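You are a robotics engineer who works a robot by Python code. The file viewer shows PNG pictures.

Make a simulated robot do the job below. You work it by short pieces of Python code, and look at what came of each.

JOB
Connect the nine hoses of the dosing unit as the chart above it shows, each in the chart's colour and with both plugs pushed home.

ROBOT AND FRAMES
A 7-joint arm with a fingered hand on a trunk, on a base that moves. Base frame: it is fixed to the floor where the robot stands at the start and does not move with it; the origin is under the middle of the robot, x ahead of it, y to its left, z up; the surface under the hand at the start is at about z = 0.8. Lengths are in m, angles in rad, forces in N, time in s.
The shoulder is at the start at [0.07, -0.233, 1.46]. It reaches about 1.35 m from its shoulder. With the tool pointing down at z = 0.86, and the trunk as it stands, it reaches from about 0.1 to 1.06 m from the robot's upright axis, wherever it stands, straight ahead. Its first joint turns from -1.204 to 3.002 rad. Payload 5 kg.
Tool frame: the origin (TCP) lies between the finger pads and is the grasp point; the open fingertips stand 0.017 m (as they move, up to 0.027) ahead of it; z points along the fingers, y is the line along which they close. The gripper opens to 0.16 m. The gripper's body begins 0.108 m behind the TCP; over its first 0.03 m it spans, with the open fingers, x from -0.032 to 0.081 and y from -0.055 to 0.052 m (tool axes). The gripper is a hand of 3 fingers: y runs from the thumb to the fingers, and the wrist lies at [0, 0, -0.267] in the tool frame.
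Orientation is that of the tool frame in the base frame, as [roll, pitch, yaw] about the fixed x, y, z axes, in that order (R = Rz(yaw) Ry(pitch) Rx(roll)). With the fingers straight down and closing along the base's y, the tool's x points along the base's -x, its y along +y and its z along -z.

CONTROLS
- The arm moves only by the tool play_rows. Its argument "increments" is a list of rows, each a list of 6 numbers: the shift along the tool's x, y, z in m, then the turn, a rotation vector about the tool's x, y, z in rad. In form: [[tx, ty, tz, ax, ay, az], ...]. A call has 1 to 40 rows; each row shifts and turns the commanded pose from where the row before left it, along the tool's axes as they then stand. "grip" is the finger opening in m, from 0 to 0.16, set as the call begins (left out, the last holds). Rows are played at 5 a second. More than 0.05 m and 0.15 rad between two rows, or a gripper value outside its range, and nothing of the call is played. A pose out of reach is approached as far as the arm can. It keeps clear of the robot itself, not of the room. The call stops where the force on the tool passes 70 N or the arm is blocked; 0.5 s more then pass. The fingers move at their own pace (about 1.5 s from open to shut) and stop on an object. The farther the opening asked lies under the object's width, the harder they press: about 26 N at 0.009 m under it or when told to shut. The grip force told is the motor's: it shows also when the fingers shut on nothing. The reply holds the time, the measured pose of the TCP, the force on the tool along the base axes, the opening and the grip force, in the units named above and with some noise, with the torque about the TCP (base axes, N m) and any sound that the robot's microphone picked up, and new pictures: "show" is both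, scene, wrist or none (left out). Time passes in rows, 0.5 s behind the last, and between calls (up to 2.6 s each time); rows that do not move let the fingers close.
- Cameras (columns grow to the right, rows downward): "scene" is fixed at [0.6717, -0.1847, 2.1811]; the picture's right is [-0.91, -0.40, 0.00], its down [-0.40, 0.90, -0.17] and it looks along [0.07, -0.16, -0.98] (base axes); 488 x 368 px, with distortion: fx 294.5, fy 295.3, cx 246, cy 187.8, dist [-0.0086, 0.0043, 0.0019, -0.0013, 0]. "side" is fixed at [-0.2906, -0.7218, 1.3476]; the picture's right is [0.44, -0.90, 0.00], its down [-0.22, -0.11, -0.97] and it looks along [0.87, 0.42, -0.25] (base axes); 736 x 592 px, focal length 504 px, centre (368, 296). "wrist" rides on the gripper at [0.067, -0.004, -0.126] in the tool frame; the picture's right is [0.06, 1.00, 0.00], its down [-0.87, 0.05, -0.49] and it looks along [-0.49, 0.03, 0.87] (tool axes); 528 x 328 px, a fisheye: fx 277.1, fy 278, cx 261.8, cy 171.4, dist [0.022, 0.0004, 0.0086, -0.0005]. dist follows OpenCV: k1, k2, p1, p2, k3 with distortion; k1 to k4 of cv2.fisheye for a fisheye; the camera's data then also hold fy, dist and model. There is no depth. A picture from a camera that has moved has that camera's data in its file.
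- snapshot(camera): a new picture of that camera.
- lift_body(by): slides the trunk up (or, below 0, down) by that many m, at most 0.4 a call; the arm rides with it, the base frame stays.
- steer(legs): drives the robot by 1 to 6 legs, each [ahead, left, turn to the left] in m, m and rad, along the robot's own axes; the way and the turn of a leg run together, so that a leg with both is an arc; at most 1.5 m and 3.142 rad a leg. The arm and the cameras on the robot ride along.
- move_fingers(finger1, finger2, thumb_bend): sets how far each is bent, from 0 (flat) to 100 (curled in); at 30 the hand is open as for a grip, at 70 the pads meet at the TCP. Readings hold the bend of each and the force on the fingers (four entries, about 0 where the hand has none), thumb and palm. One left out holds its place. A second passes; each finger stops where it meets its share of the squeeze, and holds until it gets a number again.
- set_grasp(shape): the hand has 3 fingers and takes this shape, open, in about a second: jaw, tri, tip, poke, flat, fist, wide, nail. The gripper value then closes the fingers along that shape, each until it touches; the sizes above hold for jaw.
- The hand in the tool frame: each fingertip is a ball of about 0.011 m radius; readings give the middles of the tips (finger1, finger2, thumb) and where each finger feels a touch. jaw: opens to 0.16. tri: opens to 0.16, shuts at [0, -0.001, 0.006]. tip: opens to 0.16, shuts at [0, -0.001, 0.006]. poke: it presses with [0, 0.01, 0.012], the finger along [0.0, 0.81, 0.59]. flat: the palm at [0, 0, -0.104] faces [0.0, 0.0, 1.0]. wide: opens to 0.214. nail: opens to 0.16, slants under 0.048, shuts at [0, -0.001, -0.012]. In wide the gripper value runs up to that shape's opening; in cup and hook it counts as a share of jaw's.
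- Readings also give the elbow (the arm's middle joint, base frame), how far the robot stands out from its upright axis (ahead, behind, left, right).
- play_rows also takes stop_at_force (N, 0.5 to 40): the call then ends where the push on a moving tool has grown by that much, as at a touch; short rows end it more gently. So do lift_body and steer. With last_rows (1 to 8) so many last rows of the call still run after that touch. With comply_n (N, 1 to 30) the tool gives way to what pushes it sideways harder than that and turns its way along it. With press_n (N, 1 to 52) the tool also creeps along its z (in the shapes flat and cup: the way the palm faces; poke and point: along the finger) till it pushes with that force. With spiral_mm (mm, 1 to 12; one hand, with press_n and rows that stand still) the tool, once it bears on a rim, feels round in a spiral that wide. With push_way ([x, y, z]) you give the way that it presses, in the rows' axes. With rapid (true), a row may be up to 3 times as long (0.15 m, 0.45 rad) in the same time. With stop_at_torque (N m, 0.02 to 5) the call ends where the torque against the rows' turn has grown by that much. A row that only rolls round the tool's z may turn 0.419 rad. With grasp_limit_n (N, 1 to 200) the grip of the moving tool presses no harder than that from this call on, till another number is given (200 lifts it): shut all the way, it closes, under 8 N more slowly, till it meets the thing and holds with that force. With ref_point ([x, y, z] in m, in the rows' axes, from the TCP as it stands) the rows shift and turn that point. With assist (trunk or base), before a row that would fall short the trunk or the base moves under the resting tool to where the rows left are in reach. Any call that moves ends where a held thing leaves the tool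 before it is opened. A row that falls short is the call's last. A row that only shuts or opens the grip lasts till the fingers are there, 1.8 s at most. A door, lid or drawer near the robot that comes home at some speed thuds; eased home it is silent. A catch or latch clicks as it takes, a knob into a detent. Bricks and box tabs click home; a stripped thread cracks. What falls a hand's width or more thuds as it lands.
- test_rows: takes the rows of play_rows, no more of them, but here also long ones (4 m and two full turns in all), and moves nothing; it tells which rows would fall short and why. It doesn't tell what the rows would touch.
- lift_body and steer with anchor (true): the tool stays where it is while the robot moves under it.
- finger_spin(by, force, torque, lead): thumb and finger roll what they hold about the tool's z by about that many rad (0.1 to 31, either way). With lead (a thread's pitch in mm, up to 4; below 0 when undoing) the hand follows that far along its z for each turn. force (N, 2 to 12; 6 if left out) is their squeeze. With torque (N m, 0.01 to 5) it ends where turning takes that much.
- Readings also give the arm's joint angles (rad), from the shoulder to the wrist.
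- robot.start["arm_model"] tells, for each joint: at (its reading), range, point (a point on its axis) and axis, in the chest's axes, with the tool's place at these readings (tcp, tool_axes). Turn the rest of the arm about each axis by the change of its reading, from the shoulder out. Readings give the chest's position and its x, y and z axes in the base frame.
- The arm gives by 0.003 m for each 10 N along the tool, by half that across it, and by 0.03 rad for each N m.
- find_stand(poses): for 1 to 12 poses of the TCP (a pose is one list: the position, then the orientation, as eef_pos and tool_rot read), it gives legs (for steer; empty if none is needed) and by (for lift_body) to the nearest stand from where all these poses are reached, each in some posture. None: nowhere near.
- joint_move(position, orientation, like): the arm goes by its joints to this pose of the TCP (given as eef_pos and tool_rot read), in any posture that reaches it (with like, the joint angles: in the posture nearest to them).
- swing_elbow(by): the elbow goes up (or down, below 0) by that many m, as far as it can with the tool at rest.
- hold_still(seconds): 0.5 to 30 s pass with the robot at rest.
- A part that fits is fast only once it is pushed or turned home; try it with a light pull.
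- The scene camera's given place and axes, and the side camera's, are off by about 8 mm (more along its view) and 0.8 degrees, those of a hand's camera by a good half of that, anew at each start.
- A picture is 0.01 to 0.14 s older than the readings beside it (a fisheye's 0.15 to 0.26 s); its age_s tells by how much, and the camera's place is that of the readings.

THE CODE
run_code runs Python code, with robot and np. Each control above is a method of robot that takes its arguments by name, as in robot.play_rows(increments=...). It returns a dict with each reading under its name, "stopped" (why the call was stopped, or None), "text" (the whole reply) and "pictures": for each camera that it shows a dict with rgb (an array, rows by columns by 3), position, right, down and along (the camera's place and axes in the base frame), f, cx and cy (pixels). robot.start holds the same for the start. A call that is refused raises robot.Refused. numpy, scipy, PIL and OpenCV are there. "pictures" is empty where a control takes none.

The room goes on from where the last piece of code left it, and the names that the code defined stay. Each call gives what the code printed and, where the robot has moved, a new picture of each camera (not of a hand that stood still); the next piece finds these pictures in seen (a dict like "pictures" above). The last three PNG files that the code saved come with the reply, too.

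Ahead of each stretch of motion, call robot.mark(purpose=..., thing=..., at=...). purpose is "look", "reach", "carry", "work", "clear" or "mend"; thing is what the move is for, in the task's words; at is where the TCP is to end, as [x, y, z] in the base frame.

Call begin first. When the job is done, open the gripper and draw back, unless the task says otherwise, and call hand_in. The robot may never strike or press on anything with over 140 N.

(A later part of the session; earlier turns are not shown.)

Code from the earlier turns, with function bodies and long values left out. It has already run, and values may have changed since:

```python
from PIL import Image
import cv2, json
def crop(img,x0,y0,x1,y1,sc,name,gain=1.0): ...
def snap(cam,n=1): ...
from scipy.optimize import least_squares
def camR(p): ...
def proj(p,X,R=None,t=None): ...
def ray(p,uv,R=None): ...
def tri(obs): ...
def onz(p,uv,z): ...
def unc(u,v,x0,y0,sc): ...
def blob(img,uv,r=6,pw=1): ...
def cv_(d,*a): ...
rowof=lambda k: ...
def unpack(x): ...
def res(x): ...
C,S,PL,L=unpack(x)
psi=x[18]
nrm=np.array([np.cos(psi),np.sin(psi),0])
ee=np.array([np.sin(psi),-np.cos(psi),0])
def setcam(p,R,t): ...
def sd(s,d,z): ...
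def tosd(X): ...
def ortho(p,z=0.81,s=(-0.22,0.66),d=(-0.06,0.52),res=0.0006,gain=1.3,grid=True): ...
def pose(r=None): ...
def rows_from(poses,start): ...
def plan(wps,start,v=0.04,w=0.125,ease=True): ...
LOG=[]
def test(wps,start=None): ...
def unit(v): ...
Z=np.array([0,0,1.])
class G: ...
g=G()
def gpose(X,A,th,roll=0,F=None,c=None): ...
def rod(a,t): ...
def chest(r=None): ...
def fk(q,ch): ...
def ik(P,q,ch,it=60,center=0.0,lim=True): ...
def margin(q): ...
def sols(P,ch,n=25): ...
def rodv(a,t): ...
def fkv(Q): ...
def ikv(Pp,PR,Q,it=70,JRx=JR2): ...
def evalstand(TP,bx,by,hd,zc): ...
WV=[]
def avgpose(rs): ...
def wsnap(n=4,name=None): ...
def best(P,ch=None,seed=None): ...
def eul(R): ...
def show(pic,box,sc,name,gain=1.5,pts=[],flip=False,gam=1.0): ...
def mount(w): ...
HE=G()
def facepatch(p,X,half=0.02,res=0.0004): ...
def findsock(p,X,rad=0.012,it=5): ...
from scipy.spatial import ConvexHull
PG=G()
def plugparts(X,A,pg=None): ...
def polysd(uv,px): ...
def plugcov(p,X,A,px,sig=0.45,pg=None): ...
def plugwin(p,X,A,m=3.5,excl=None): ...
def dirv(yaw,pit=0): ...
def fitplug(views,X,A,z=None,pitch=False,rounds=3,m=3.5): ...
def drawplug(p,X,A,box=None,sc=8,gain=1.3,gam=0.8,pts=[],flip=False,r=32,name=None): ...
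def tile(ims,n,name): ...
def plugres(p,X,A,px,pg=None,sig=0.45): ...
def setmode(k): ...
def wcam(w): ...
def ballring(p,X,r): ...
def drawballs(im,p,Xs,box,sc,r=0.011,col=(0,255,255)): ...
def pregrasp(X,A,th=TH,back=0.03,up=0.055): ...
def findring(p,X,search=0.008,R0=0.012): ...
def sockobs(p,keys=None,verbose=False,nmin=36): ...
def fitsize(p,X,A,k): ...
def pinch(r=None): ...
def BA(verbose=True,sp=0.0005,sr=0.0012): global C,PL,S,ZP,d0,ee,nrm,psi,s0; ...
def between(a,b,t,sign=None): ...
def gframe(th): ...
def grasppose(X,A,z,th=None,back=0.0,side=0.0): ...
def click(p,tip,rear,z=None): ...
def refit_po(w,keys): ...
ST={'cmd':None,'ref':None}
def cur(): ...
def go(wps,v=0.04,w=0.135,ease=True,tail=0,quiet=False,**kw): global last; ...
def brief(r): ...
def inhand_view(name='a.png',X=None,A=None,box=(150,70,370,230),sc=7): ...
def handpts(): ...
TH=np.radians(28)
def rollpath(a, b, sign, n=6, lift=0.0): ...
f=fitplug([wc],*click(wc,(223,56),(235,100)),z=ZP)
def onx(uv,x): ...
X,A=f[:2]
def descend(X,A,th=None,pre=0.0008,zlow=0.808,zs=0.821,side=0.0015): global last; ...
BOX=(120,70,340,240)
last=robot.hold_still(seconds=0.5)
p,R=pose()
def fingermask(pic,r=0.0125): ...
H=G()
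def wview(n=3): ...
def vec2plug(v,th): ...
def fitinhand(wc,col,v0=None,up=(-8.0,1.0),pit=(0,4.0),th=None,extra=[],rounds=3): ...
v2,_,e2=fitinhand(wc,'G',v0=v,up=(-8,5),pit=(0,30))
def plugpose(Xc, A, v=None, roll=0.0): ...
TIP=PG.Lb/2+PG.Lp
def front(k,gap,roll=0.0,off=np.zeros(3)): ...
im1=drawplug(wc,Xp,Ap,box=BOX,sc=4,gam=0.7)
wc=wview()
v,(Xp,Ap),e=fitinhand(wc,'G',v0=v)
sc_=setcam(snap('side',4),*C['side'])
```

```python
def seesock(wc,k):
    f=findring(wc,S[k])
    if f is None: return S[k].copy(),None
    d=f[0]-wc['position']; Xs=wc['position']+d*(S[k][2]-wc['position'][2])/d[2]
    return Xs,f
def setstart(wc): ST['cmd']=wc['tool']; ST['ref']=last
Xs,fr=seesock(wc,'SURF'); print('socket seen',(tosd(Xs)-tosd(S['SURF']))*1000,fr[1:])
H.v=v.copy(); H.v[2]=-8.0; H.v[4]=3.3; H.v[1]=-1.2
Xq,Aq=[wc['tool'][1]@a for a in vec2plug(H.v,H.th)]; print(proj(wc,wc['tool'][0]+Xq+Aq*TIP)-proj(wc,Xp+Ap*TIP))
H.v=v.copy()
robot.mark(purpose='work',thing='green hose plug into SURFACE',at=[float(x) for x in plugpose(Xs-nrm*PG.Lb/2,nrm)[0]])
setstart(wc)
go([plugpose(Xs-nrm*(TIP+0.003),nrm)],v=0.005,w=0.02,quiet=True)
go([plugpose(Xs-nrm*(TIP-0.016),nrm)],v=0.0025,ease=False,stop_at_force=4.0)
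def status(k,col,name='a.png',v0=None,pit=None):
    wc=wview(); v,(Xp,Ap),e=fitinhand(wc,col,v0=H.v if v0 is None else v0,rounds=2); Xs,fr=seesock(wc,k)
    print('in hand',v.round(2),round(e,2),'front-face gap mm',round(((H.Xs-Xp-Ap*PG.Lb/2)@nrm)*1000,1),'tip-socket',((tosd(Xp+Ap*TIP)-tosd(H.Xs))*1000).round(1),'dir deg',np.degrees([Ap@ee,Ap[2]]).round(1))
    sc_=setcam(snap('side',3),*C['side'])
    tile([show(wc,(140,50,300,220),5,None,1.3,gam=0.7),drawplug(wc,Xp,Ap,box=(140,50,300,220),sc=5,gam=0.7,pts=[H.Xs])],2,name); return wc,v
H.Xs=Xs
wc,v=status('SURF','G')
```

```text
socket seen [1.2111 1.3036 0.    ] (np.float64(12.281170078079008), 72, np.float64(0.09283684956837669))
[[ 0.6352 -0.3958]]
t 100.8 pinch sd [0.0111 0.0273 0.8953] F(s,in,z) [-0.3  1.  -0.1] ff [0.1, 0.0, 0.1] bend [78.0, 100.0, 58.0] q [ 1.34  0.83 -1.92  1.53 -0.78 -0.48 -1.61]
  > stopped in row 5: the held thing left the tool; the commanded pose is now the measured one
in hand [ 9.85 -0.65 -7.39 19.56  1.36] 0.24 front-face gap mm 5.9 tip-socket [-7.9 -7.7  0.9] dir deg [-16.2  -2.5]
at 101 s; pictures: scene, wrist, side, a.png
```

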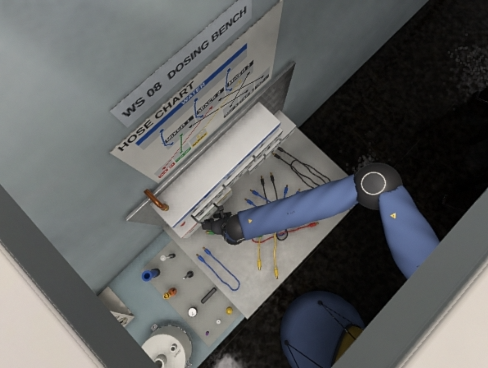

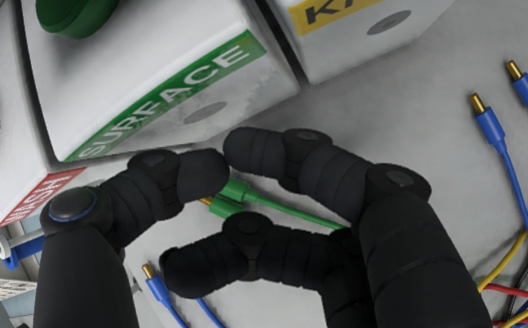

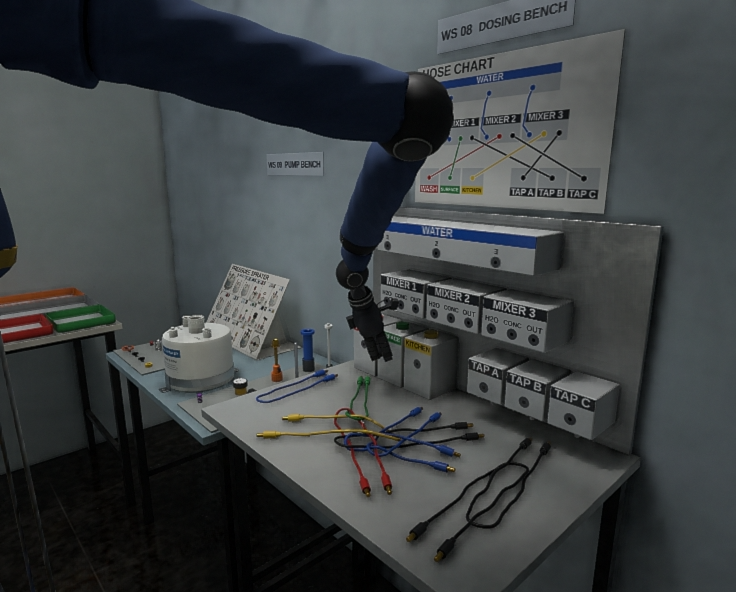

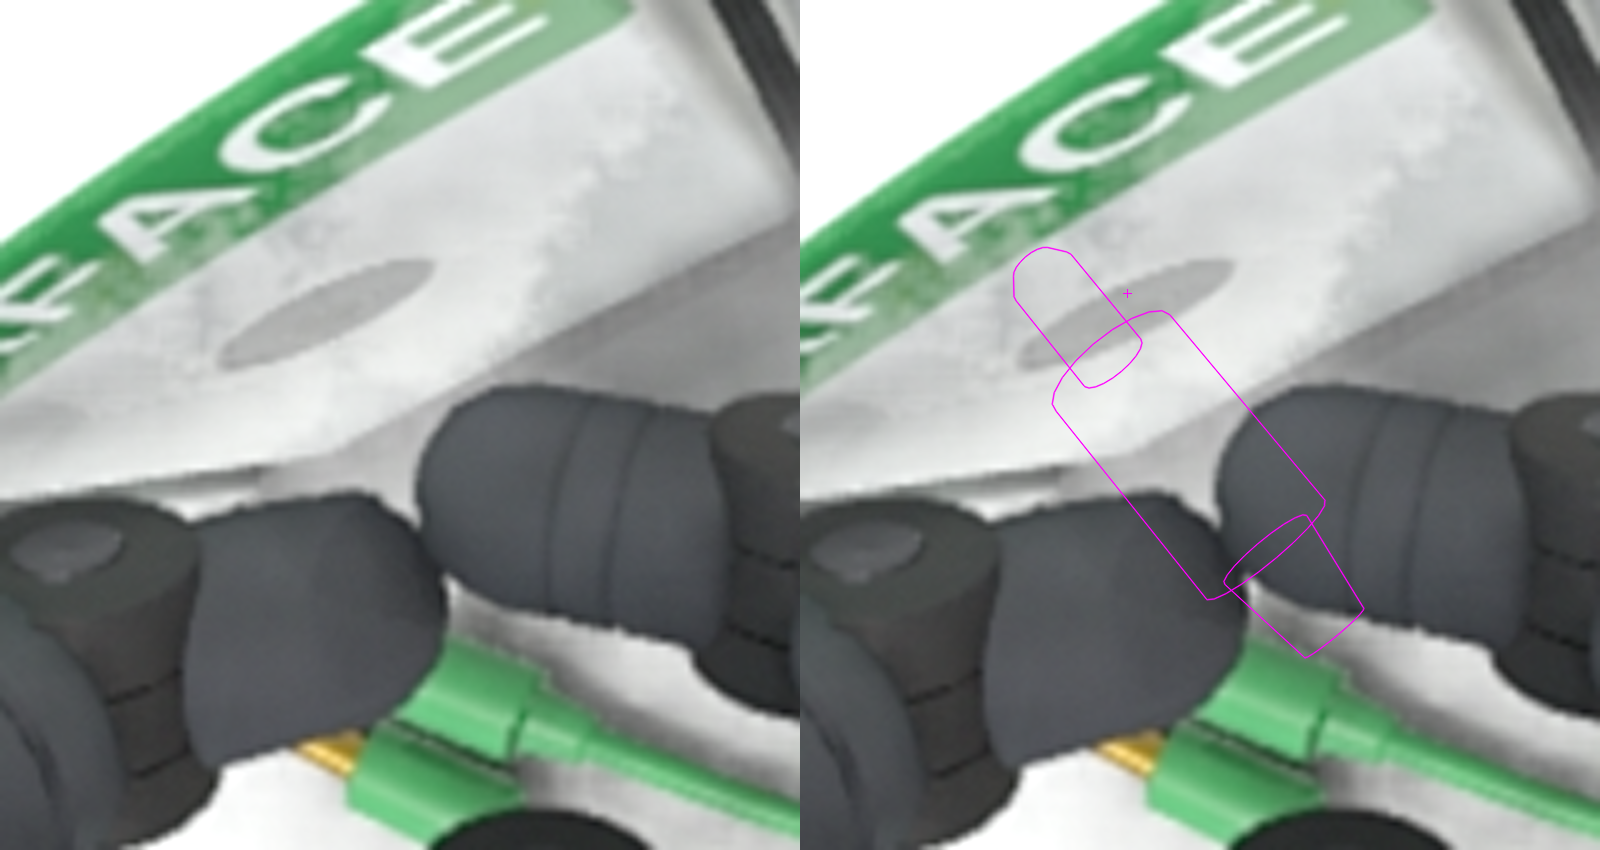

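```python
robot.mark(purpose='mend',thing='dropped plug of the green hose',at=[float(v) for v in sd(0.04,0.09,0.87)])
last=robot.move_fingers(thumb_bend=48)
A0=dirv(psi+np.radians(30))
go([gpose(sd(0.055,0.115,0.875),A0,TH)],v=0.025,tail=3)
def scenes(n=6):
    return setcam(snap('scene',n),*C['scene']),setcam(snap('side',n),*C['side'])
def overview(name='o.png'):
    a,b=scenes(); Image.fromarray(np.vstack([ortho(a,res=0.0008,gain=1.2,d=(-0.05,0.47)),ortho(b,res=0.0008,gain=1.9,d=(-0.05,0.47))])).save(name); return a,b
scv,siv=overview(); wc=wview(); show(wc,(0,0,528,328),3,'a.png',1.3,gam=0.75)
```

```text
t 103.8 pinch sd [0.0567 0.1143 0.8731] F(s,in,z) [-0.1 -0.2 -0.3] ff [0.1, 0.0, 0.0] bend [78.0, 100.0, 44.0] q [ 1.32  1.03 -2.04  1.71 -0.41 -0.36 -2.31]
at 104 s; pictures: scene, wrist, side, o.png, a.png
```

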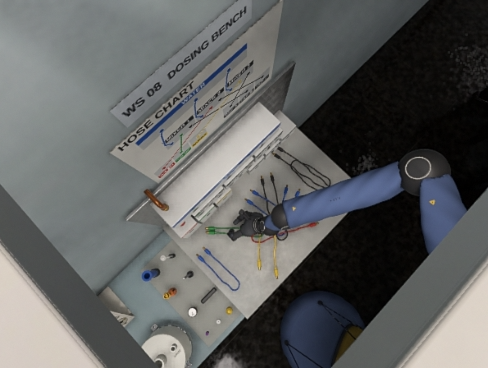

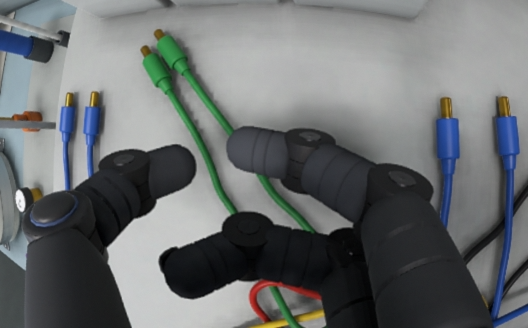

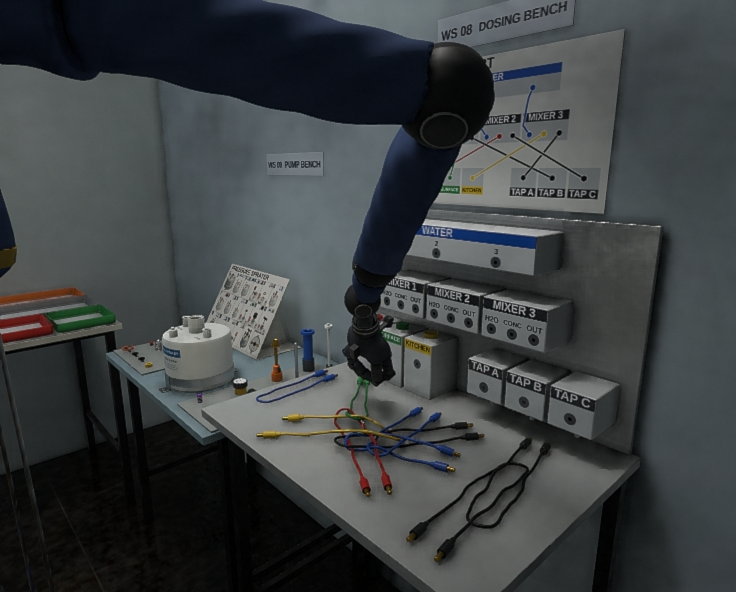

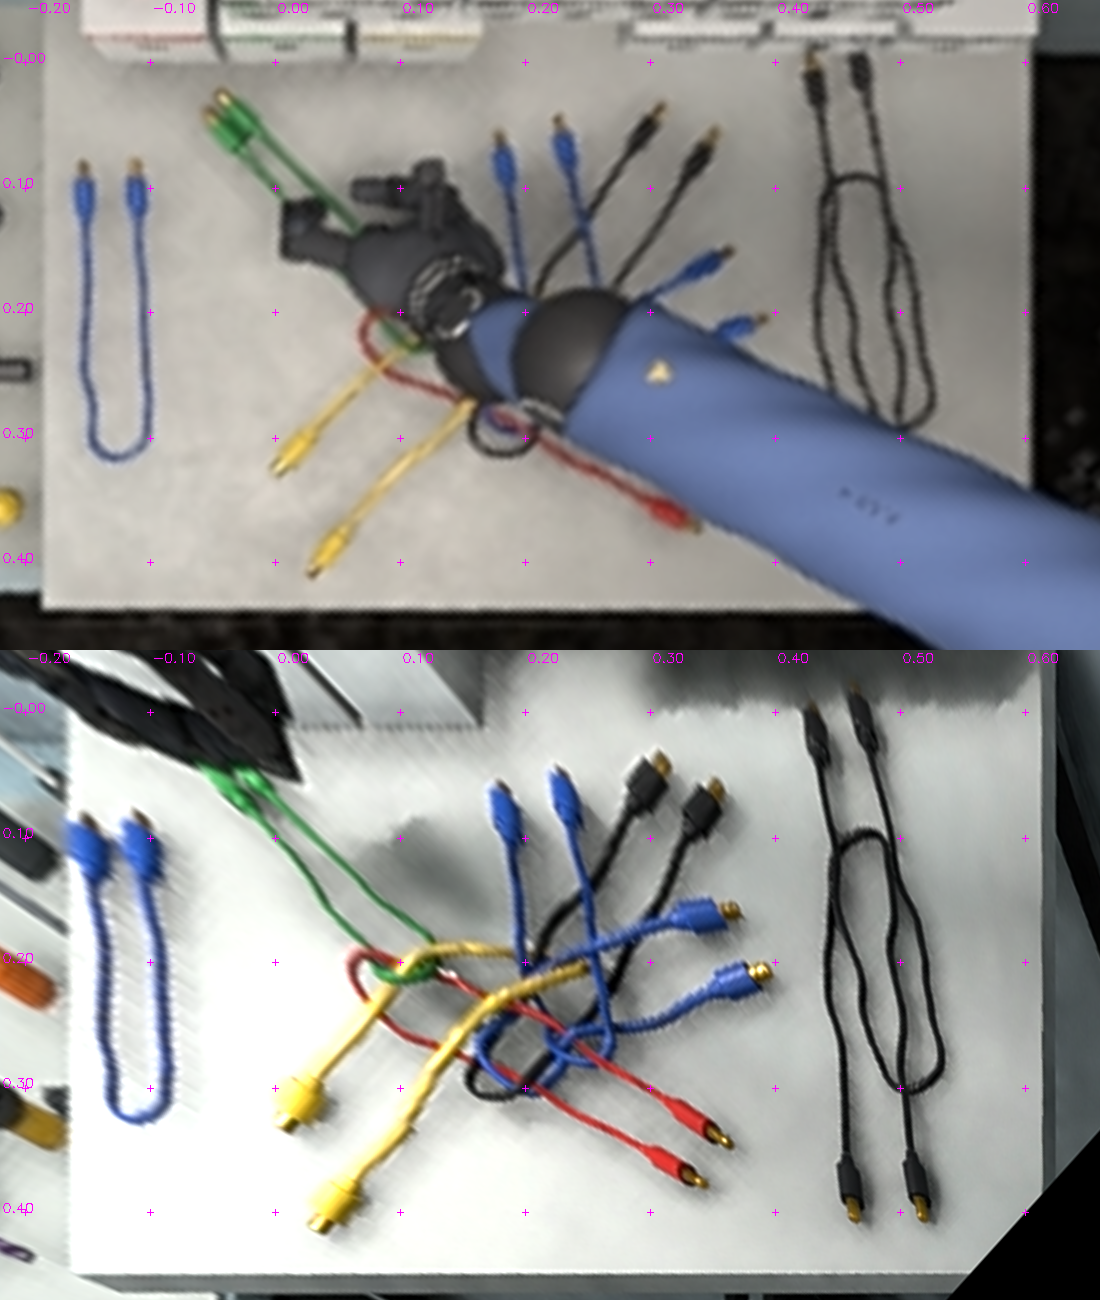

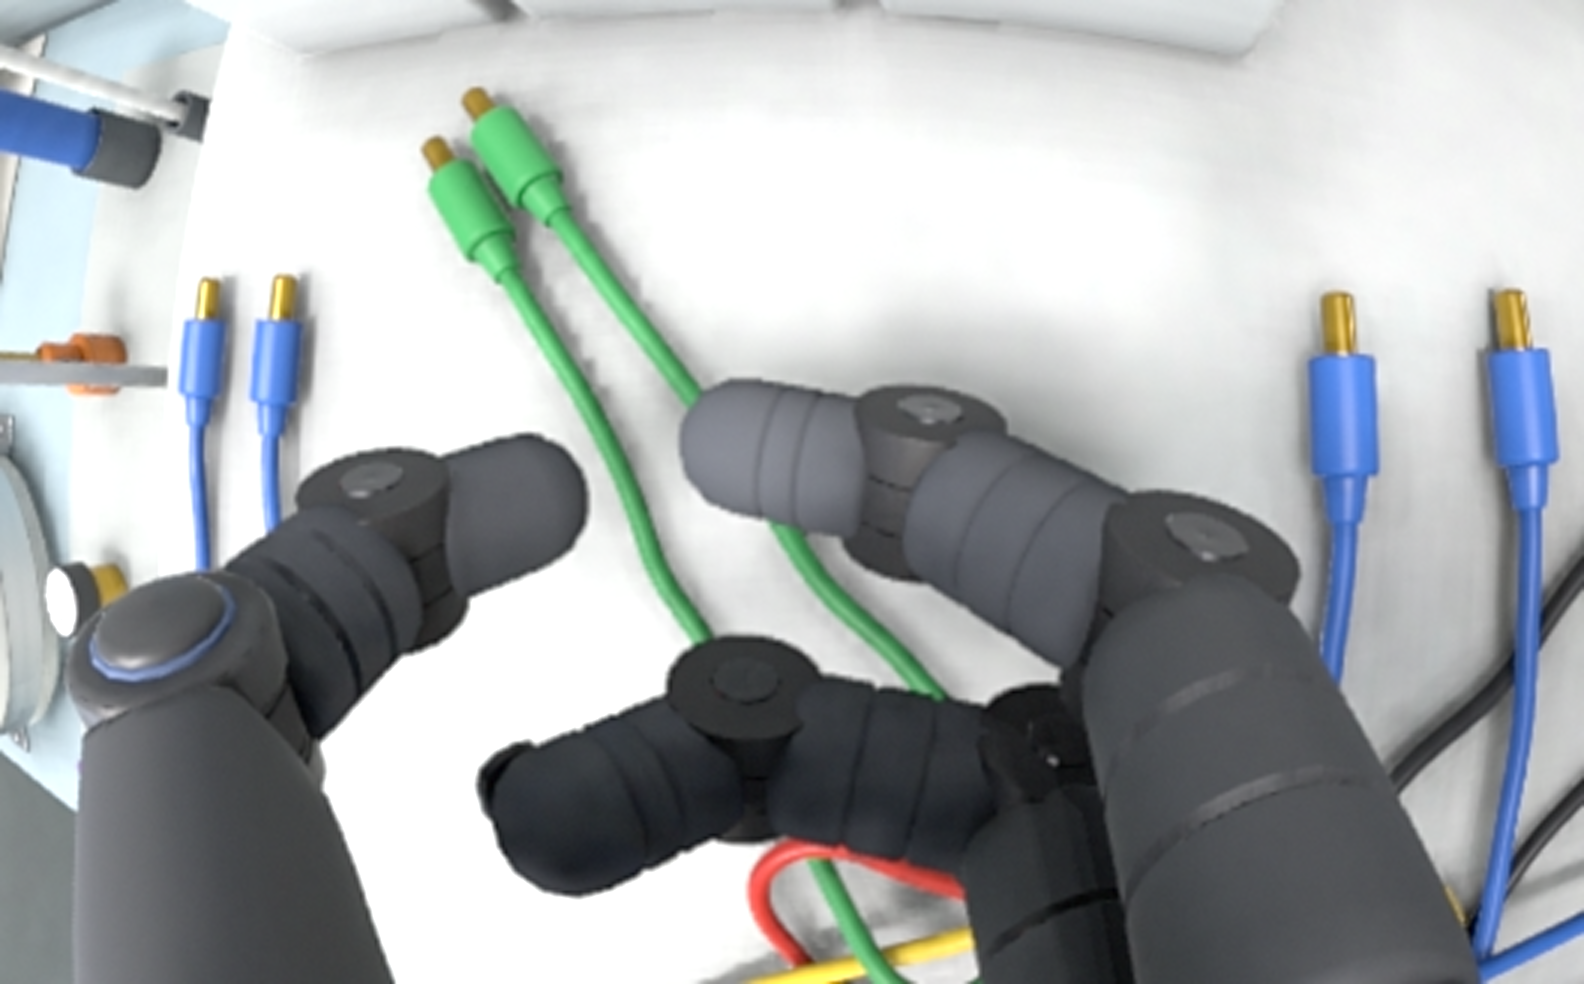

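```python
print(last['text'])
overview()
```

```text
time: 103.8
eef_pos: [0.7303, -0.2286, 0.861]
tool_rot: [-2.841, -0.393, -0.399]
wrist_force: [-0.2, -0.9, -0.2]
mean force: [-0.11, 0.17, -0.27]
moment: [0.0, 0.02, -0.02]
opening: 0.0266
finger_force: 0.0
shape: fingers
bend: [78.0, 100.0, 44.0]
finger forces: [0.1, 0.0, 0.0, 0.0, 0.0, 0.0]
fingertips: [[0.015, -0.0053, -0.0077], [-0.015, -0.0252, -0.0513], [-0.0007, -0.0439, -0.0011]]
joint angles: [1.323, 1.035, -2.044, 1.709, -0.41, -0.356, -2.314]
elbow: [0.3198, -0.509, 1.4477]
joints allow a turn about the tool's z of: [5.585, -0.873]
trunk travel left (down, up): [-0.933, 0.007]
robot x, y, heading: [-0.0509, 0.1935, 0.0]
stands out: [0.81, 0.28, 0.28, 0.801]
chest position: [-0.0444, 0.1821, 1.5425]
chest axes: [[1.0, -0.0005, -0.004], [0.0005, 1.0, 0.0054], [0.004, -0.0054, 1.0]]
at 104 s; pictures: o.png
```

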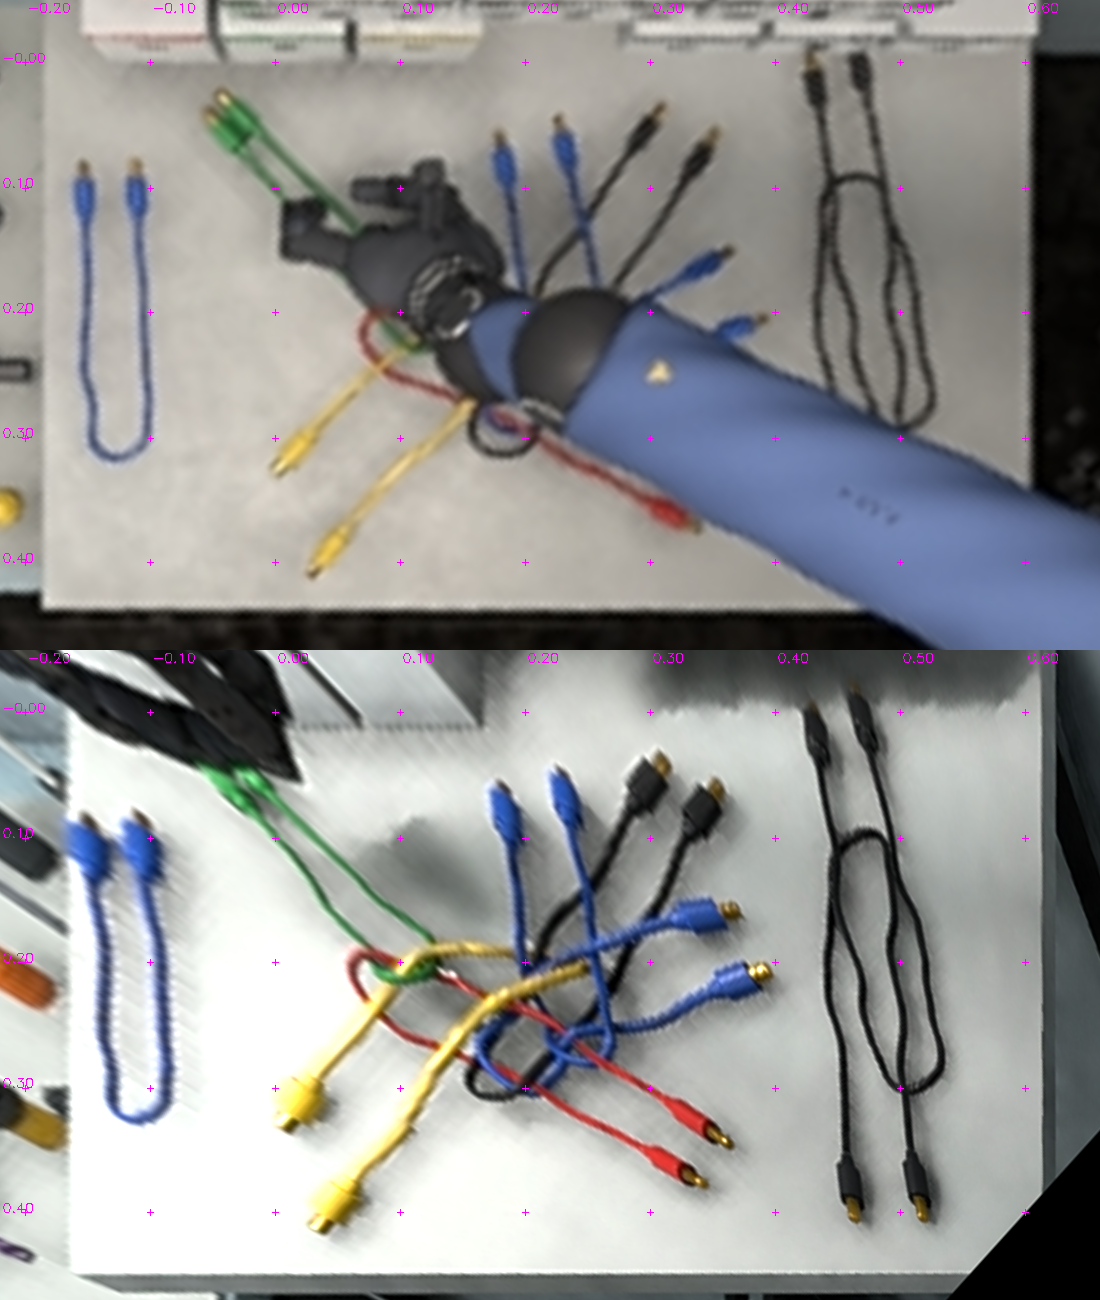

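```python
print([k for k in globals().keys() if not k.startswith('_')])
print(robot.start.keys())
# all finger tip observations so far
seenb={}
for r in LOG:
    if 'bend' in r and 'fingertips' in r:
        seenb[(r.get('shape'),tuple(np.round(r['bend'],0)))]=np.round(np.array(r['fingertips'])*1000,1).tolist()
for k,v in seenb.items(): print(k,v)
```

```text
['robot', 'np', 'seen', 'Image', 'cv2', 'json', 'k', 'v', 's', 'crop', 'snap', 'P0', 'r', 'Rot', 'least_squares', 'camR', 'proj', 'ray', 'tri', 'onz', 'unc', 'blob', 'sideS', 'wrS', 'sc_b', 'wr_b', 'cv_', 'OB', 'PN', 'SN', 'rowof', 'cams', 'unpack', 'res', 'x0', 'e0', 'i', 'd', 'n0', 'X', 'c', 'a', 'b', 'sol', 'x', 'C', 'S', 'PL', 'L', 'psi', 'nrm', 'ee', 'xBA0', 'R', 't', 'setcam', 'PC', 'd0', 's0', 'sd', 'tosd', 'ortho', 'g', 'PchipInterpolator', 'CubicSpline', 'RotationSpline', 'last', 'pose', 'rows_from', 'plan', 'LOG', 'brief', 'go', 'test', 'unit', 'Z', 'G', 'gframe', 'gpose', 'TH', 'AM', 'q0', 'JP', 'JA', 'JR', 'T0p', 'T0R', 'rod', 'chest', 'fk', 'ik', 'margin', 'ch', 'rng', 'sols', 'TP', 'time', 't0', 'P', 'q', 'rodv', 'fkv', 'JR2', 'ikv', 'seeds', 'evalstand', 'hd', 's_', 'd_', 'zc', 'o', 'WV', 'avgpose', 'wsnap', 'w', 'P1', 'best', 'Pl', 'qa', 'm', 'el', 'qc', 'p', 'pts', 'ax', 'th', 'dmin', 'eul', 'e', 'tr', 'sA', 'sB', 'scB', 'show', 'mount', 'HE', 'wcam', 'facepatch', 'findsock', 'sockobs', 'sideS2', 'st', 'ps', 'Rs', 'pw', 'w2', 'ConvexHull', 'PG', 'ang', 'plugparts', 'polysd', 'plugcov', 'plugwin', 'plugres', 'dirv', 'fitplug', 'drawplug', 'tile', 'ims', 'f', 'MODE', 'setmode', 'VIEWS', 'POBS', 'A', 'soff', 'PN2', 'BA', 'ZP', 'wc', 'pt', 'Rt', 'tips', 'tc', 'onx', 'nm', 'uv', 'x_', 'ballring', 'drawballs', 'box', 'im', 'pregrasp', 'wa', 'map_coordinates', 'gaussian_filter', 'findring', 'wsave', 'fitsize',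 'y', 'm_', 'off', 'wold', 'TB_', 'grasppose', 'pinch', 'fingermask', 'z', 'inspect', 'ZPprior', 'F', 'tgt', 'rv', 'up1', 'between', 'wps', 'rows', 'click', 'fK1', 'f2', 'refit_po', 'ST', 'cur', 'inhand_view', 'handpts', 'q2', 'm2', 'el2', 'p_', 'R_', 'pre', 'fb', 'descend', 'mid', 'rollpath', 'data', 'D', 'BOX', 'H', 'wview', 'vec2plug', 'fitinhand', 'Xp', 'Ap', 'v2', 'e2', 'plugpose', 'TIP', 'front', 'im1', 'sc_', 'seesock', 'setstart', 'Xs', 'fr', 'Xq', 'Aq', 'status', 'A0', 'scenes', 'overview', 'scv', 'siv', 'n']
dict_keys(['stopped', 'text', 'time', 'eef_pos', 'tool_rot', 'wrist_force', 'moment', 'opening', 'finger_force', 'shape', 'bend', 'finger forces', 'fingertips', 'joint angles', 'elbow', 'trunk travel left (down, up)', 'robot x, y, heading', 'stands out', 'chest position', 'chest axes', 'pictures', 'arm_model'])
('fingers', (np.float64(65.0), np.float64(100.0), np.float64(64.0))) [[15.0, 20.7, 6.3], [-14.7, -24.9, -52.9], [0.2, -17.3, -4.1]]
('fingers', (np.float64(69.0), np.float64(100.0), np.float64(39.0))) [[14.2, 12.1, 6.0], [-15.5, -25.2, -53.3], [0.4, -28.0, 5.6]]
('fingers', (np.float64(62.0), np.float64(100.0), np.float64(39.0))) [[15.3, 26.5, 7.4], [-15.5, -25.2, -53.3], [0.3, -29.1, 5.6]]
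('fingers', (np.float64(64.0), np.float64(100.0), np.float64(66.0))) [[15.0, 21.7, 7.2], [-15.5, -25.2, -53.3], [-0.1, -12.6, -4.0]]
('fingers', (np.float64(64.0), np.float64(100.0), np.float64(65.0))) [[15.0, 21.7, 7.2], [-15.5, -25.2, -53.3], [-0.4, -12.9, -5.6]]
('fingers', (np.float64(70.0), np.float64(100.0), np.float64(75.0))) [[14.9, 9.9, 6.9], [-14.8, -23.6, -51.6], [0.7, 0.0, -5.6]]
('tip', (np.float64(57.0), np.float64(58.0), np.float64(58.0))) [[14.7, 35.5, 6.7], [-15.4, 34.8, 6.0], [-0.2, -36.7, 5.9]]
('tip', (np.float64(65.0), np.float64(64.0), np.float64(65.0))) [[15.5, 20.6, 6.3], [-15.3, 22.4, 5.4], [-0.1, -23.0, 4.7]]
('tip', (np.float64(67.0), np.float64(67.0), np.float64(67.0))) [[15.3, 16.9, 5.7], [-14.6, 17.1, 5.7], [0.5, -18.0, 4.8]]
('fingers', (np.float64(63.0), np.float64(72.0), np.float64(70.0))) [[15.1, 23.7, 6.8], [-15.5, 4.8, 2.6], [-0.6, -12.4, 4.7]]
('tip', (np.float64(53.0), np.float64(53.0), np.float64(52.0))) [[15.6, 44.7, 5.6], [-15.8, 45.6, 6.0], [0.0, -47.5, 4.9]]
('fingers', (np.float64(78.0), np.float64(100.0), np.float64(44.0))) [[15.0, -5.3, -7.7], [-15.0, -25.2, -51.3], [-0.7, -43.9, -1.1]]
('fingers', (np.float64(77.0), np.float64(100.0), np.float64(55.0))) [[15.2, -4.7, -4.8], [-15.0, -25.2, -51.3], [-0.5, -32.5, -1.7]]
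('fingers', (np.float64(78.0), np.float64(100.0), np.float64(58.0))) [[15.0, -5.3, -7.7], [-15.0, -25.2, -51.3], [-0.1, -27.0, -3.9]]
at 104 s; pictures: none, as the robot has not moved
```

```python
wc=inhand_view('a.png',box=(150,60,400,240),sc=5)
show(wc,(0,0,528,328),2,'b.png',1.2,gam=0.8)
for i,r in enumerate(LOG[-45:]):
    print(r['time'],tosd(pinch(r)).round(4),r['bend'],r['finger forces'],(np.array(r['fingertips'])*1000).round(1)[[0,2]].tolist(),r['wrist_force'],r['stopped'])
```

```text
16.7 [0.338  0.1443 0.8673] [65.0, 100.0, 64.0] [0.1, 0.0, 0.1, 0.1, 0.0, 0.0] [[15.0, 20.7, 6.3], [0.2, -17.3, -4.1]] [-0.4, 0.8, -0.2] None
36.1 [0.3378 0.111  0.8254] [69.0, 100.0, 39.0] [0.0, 0.0, 0.1, 0.0, 0.0, 0.1] [[14.2, 12.1, 6.0], [0.0, -28.8, 4.3]] [0.1, -0.3, -0.4] None
37.7 [0.3358 0.1098 0.8192] [69.0, 100.0, 39.0] [0.1, 0.0, 0.1, 0.0, 0.6, 0.0] [[14.2, 12.1, 6.0], [0.4, -28.0, 5.6]] [0.0, -0.4, 1.2] stopped in row 6: the force on the tool changed by as much as was asked; the commanded pose now lies on the row's line, as far along as the tool got
43.8 [0.3328 0.1236 0.8636] [62.0, 100.0, 39.0] [0.0, 0.0, 0.1, 0.1, 0.0, 0.0] [[15.3, 26.5, 7.4], [0.3, -29.1, 5.6]] [0.6, -0.3, -0.1] None
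52.6 [0.2624 0.1064 0.8645] [64.0, 100.0, 66.0] [0.0, 0.0, 0.1, 0.0, 0.0, 0.0] [[15.0, 21.7, 7.2], [-0.1, -12.6, -4.0]] [0.2, -1.2, 0.3] None
54.2 [0.2602 0.0724 0.8278] [64.0, 100.0, 66.0] [0.0, 0.0, 0.1, 0.1, 0.0, 0.0] [[15.0, 21.7, 7.2], [-0.1, -12.6, -4.0]] [0.5, 0.6, -0.4] None
55.9 [0.2598 0.071  0.8213] [64.0, 100.0, 65.0] [0.0, 0.2, 0.0, 0.0, 0.0, 0.0] [[15.0, 21.7, 7.2], [-0.4, -12.9, -5.6]] [1.9, 0.2, 0.1] stopped in row 6: the force on the tool changed by as much as was asked; the commanded pose now lies on the row's line, as far along as the tool got
58.8 [0.259  0.0715 0.8384] [70.0, 100.0, 75.0] [0.1, 0.0, 0.1, 0.0, 0.2, 0.1] [[14.9, 9.9, 6.9], [0.7, 0.0, -5.6]] [0.1, -0.5, 0.2] stopped in row 5: the held thing left the tool; the commanded pose is now the measured one
60.9 [0.2193 0.1417 0.9379] [57.0, 58.0, 58.0] [0.0, 0.2, 0.1, 0.0, 0.0, 0.0] [[14.7, 35.5, 6.7], [-0.2, -36.7, 5.9]] [0.7, -0.8, -0.3] None
68.6 [0.0277 0.1644 0.8638] [65.0, 64.0, 65.0] [0.0, 0.1, 0.0, 0.1, 0.0, 0.0] [[15.5, 20.6, 6.3], [-0.1, -23.0, 4.7]] [0.1, -0.2, -0.4] None
70.2 [0.0018 0.1282 0.829 ] [67.0, 67.0, 67.0] [0.0, 0.1, 0.0, 0.0, 0.0, 0.0] [[15.3, 16.9, 5.7], [0.5, -18.0, 4.8]] [0.6, 0.4, 0.3] None
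74.5 [-0.0005  0.129   0.8379] [63.0, 72.0, 70.0] [0.0, 0.1, 0.0, 0.0, 0.0, 0.1] [[15.1, 23.7, 6.8], [-0.6, -12.4, 4.7]] [0.3, 0.2, 0.0] stopped in row 5: the held thing left the tool; the commanded pose is now the measured one
82.9 [0.0834 0.1199 0.877 ] [53.0, 53.0, 52.0] [0.0, 0.0, 0.0, 0.1, 0.0, 0.0] [[15.6, 44.7, 5.6], [0.0, -47.5, 4.9]] [0.1, -0.2, -0.2] None
83.5 [0.0831 0.1206 0.8755] [53.0, 53.0, 52.0] [0.0, 0.0, 0.0, 0.0, 0.0, 0.0] [[15.6, 44.7, 5.6], [0.0, -47.5, 4.9]] [-0.1, 0.0, 0.4] None
89.8 [0.0553 0.084  0.8193] [78.0, 100.0, 44.0] [0.0, 0.1, 0.0, 0.0, 0.0, 0.0] [[14.7, -5.7, -5.8], [0.4, -44.1, -1.2]] [-0.6, 0.6, -0.4] None
95.4 [0.0542 0.085  0.8392] [77.0, 100.0, 55.0] [8.5, 0.1, 0.0, 0.1, 8.3, 0.1] [[15.2, -4.7, -4.8], [-0.5, -32.5, -1.7]] [-0.6, 0.3, -0.3] None
98.1 [0.0079 0.0399 0.8913] [77.0, 100.0, 55.0] [9.1, 0.1, 0.0, 0.1, 8.5, 0.0] [[15.2, -4.7, -4.8], [-0.5, -32.5, -1.7]] [-1.1, -0.4, 0.1] None
99.3 [0.0111 0.0342 0.8939] [77.0, 100.0, 55.0] [9.0, 0.0, 0.0, 0.1, 8.5, 0.0] [[15.2, -4.7, -4.8], [-0.5, -32.5, -1.7]] [-1.3, -1.0, 0.9] None
100.8 [0.0111 0.0273 0.8953] [78.0, 100.0, 58.0] [0.1, 0.0, 0.0, 0.1, 0.1, 0.1] [[15.0, -5.3, -7.7], [-0.1, -27.0, -3.9]] [1.0, -0.1, -0.1] stopped in row 5: the held thing left the tool; the commanded pose is now the measured one
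103.8 [0.0567 0.1143 0.8731] [78.0, 100.0, 44.0] [0.1, 0.0, 0.0, 0.0, 0.0, 0.0] [[15.0, -5.3, -7.7], [-0.7, -43.9, -1.1]] [-0.2, -0.9, -0.2] None
at 104 s; pictures: a.png, b.png
```

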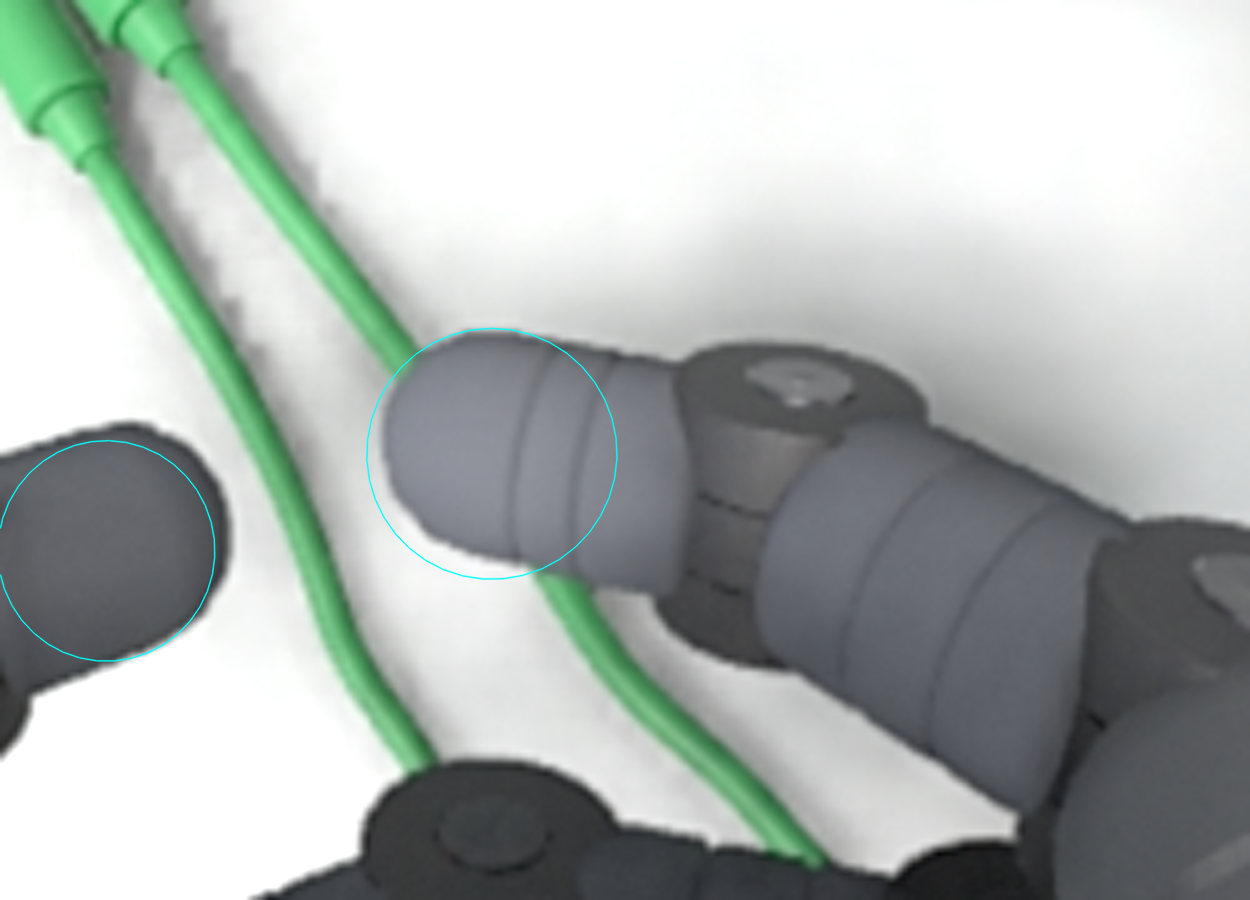

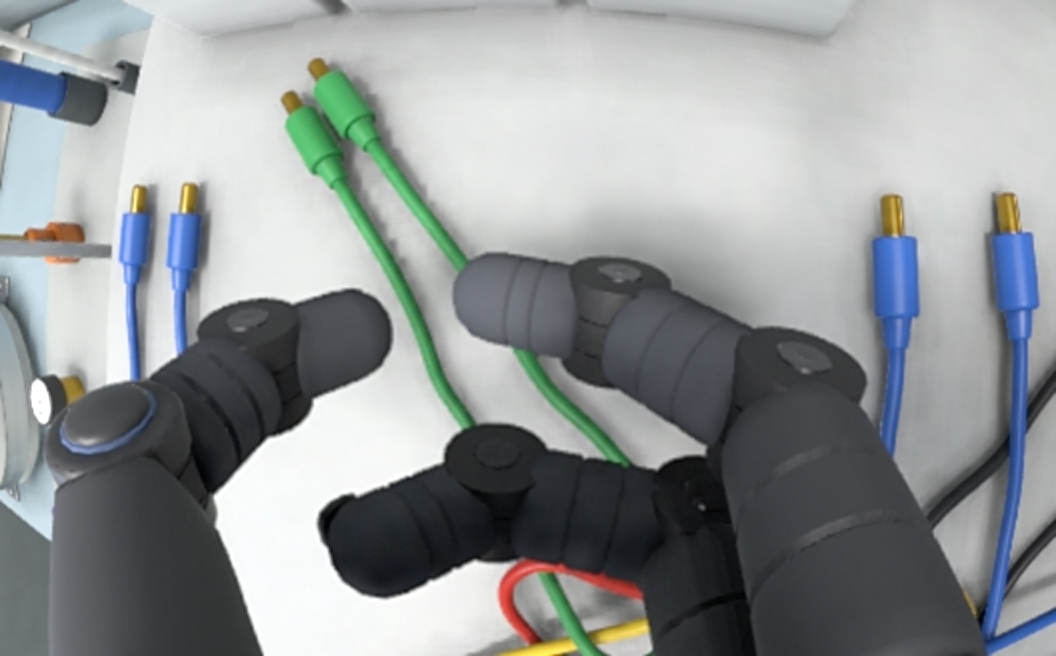

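```python
wc=wview(8)
a=show(wc,(150,200,290,310),9,None,2.2,gam=0.75)
Image.fromarray(a).save('a.png')
show(wc,(10,115,450,260),3,'b.png',1.5,gam=0.7)
sv=snap('side',6); sv=setcam(sv,*C['side']); c=proj(sv,pinch())[0]
show(sv,(c[0]-45,c[1]-60,c[0]+45,c[1]+30),11,'c.png',1.8,gam=0.6)
```

```text
at 104 s; pictures: a.png, b.png, c.png
```

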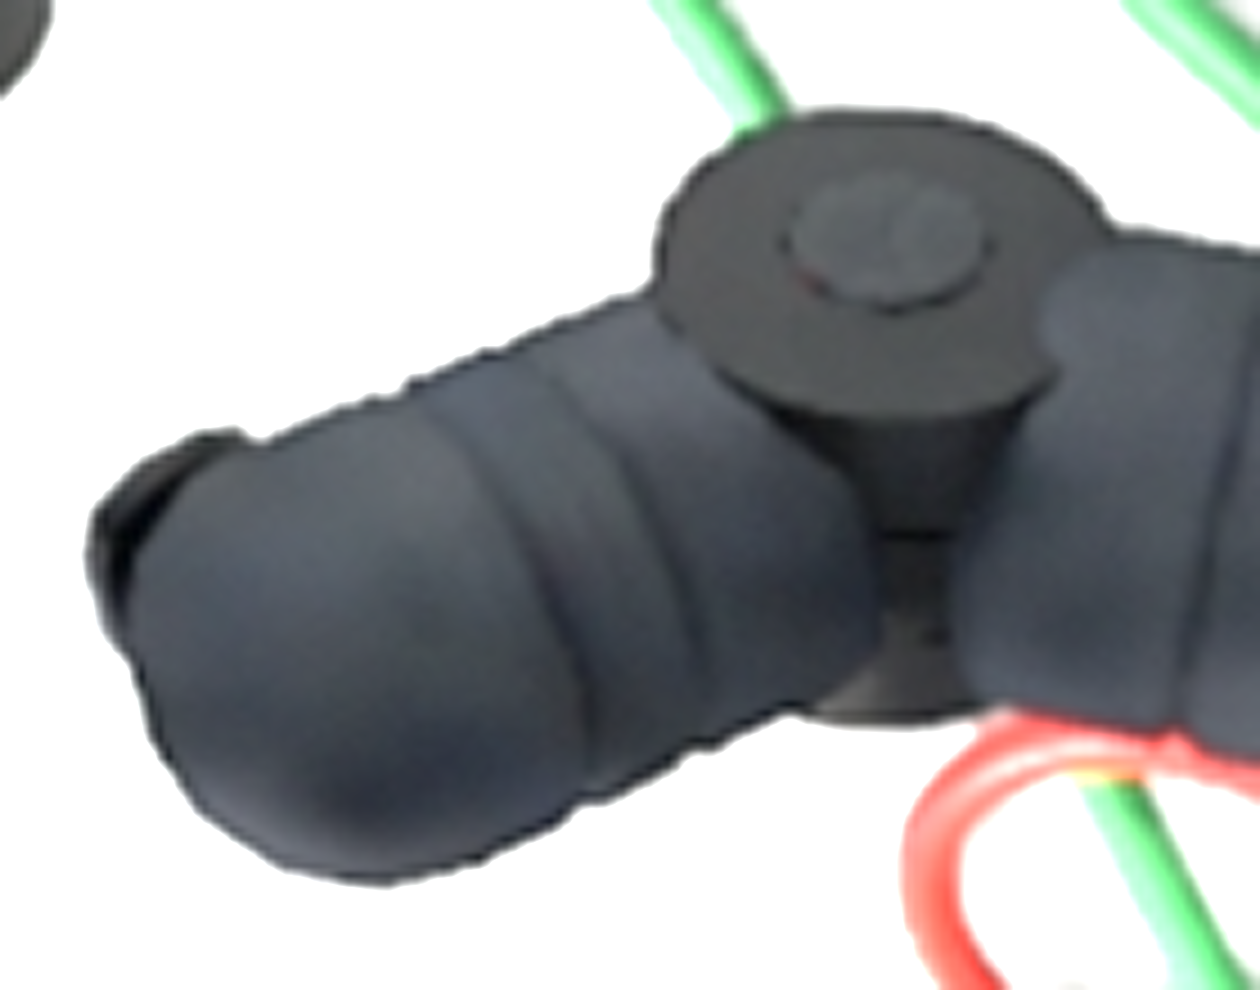

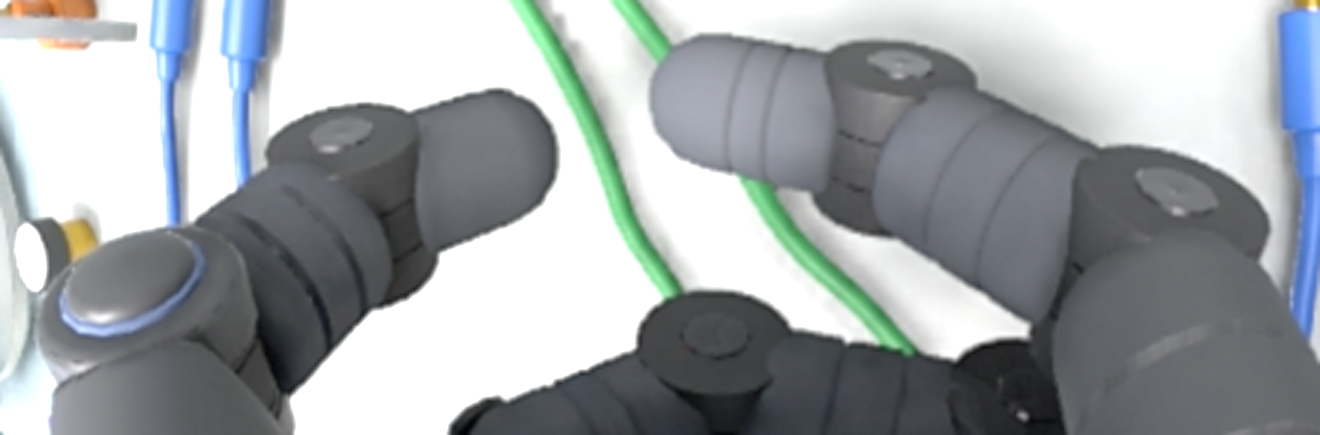

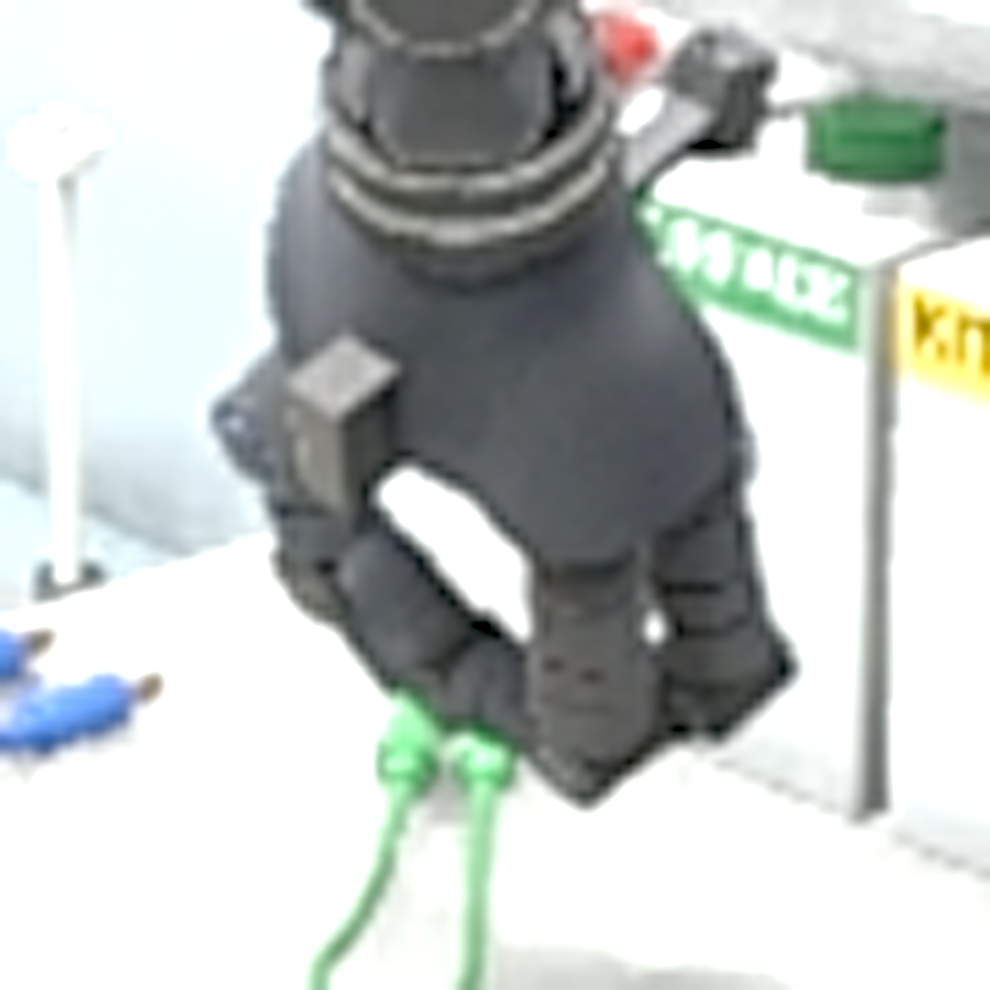

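```python
tcam=setcam(wc,HE.R,HE.t)
def onxp(uv,x):
    d=ray(tcam,uv); d=d[1] if isinstance(d,tuple) else d
    o=tcam['position']; return o+d*(x-o[0])/d[0]
tp=np.array(last['fingertips'])*1000
for nm,uv,xs,b in [('f1 DIP',(310,137.7),(24,26,28),0),('f1 PIP',(400,181),(27,),0),('th IP',(124,160.7),(10,12),2),('th MCP',(55,210),(14,),2),('f2 DIP',(248.3,227.8),(-6,-4,-2),1),('f2 PIP',(348,243),(-3,),1)]:
    for x in xs:
        P=onxp(np.array(uv)-0.5,x/1000)*1000; d=tp[b,1:]-P[1:]; print(nm,x,P.round(1),'len',np.linalg.norm(d).round(1),'beta',np.degrees(np.arctan2(abs(d[0]),d[1])).round(1))
for uv in [(235,432),(190,440),(130,480),(92,525),(88,580),(130,660)]:
    for x in (-7,-9,-12,-15,-18):
        P=onxp(np.array(uv)/9+[150,200]-0.5,x/1000)*1000; print(uv,x,(P[1:]-tp[1,1:]).round(1),end=' | ')
    print()
bx=np.array([150,200,290,310]); im=a.copy(); drawballs(im,tcam,[tp[1]/1000],bx,9); Image.fromarray(im).save('a.png')
```

```text
f1 DIP 24 [ 24.   20.5 -10.5] len 26.0 beta 83.9
f1 DIP 26 [ 26.   19.5 -15.4] len 25.9 beta 72.7
f1 DIP 28 [ 28.   18.4 -20.4] len 26.9 beta 61.8
f1 PIP 27 [ 27.   44.3 -48.4] len 64.1 beta 50.7
th IP 10 [ 10.  -62.8 -13.1] len 22.4 beta 57.5
th IP 12 [ 12.  -60.7 -16.8] len 23.0 beta 46.9
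th MCP 14 [ 14.  -69.8 -57.5] len 62.0 beta 24.6
f2 DIP -6 [ -6.   -3.5 -34.3] len 27.6 beta 128.1
f2 DIP -4 [ -4.   -3.5 -36.6] len 26.2 beta 124.1
f2 DIP -2 [ -2.   -3.4 -38.9] len 25.1 beta 119.7
f2 PIP -3 [ -3.   34.3 -44.9] len 59.8 beta 96.1
(235, 432) -7 [-4.7  4. ] | (235, 432) -9 [-5.5  5.9] | (235, 432) -12 [-6.6  8.7] | (235, 432) -15 [-7.7 11.6] | (235, 432) -18 [-8.8 14.4] | 
(190, 440) -7 [-6.5  3.3] | (190, 440) -9 [-7.3  5.2] | (190, 440) -12 [-8.5  8. ] | (190, 440) -15 [-9.7 10.8] | (190, 440) -18 [-10.9  13.6] | 
(130, 480) -7 [-8.4  0.7] | (130, 480) -9 [-9.2  2.5] | (130, 480) -12 [-10.5   5.2] | (130, 480) -15 [-11.8   7.9] | (130, 480) -18 [-13.1  10.7] | 
(92, 525) -7 [-9.3 -2. ] | (92, 525) -9 [-10.2  -0.2] | (92, 525) -12 [-11.5   2.4] | (92, 525) -15 [-12.8   5. ] | (92, 525) -18 [-14.1   7.6] | 
(88, 580) -7 [-8.6 -4.9] | (88, 580) -9 [-9.5 -3.2] | (88, 580) -12 [-10.8  -0.7] | (88, 580) -15 [-12.1   1.8] | (88, 580) -18 [-13.3   4.3] | 
(130, 660) -7 [-5.9 -8.6] | (130, 660) -9 [-6.7 -7. ] | (130, 660) -12 [-7.8 -4.7] | (130, 660) -15 [-9.  -2.3] | (130, 660) -18 [-10.2   0. ] |
at 104 s; pictures: a.png
```

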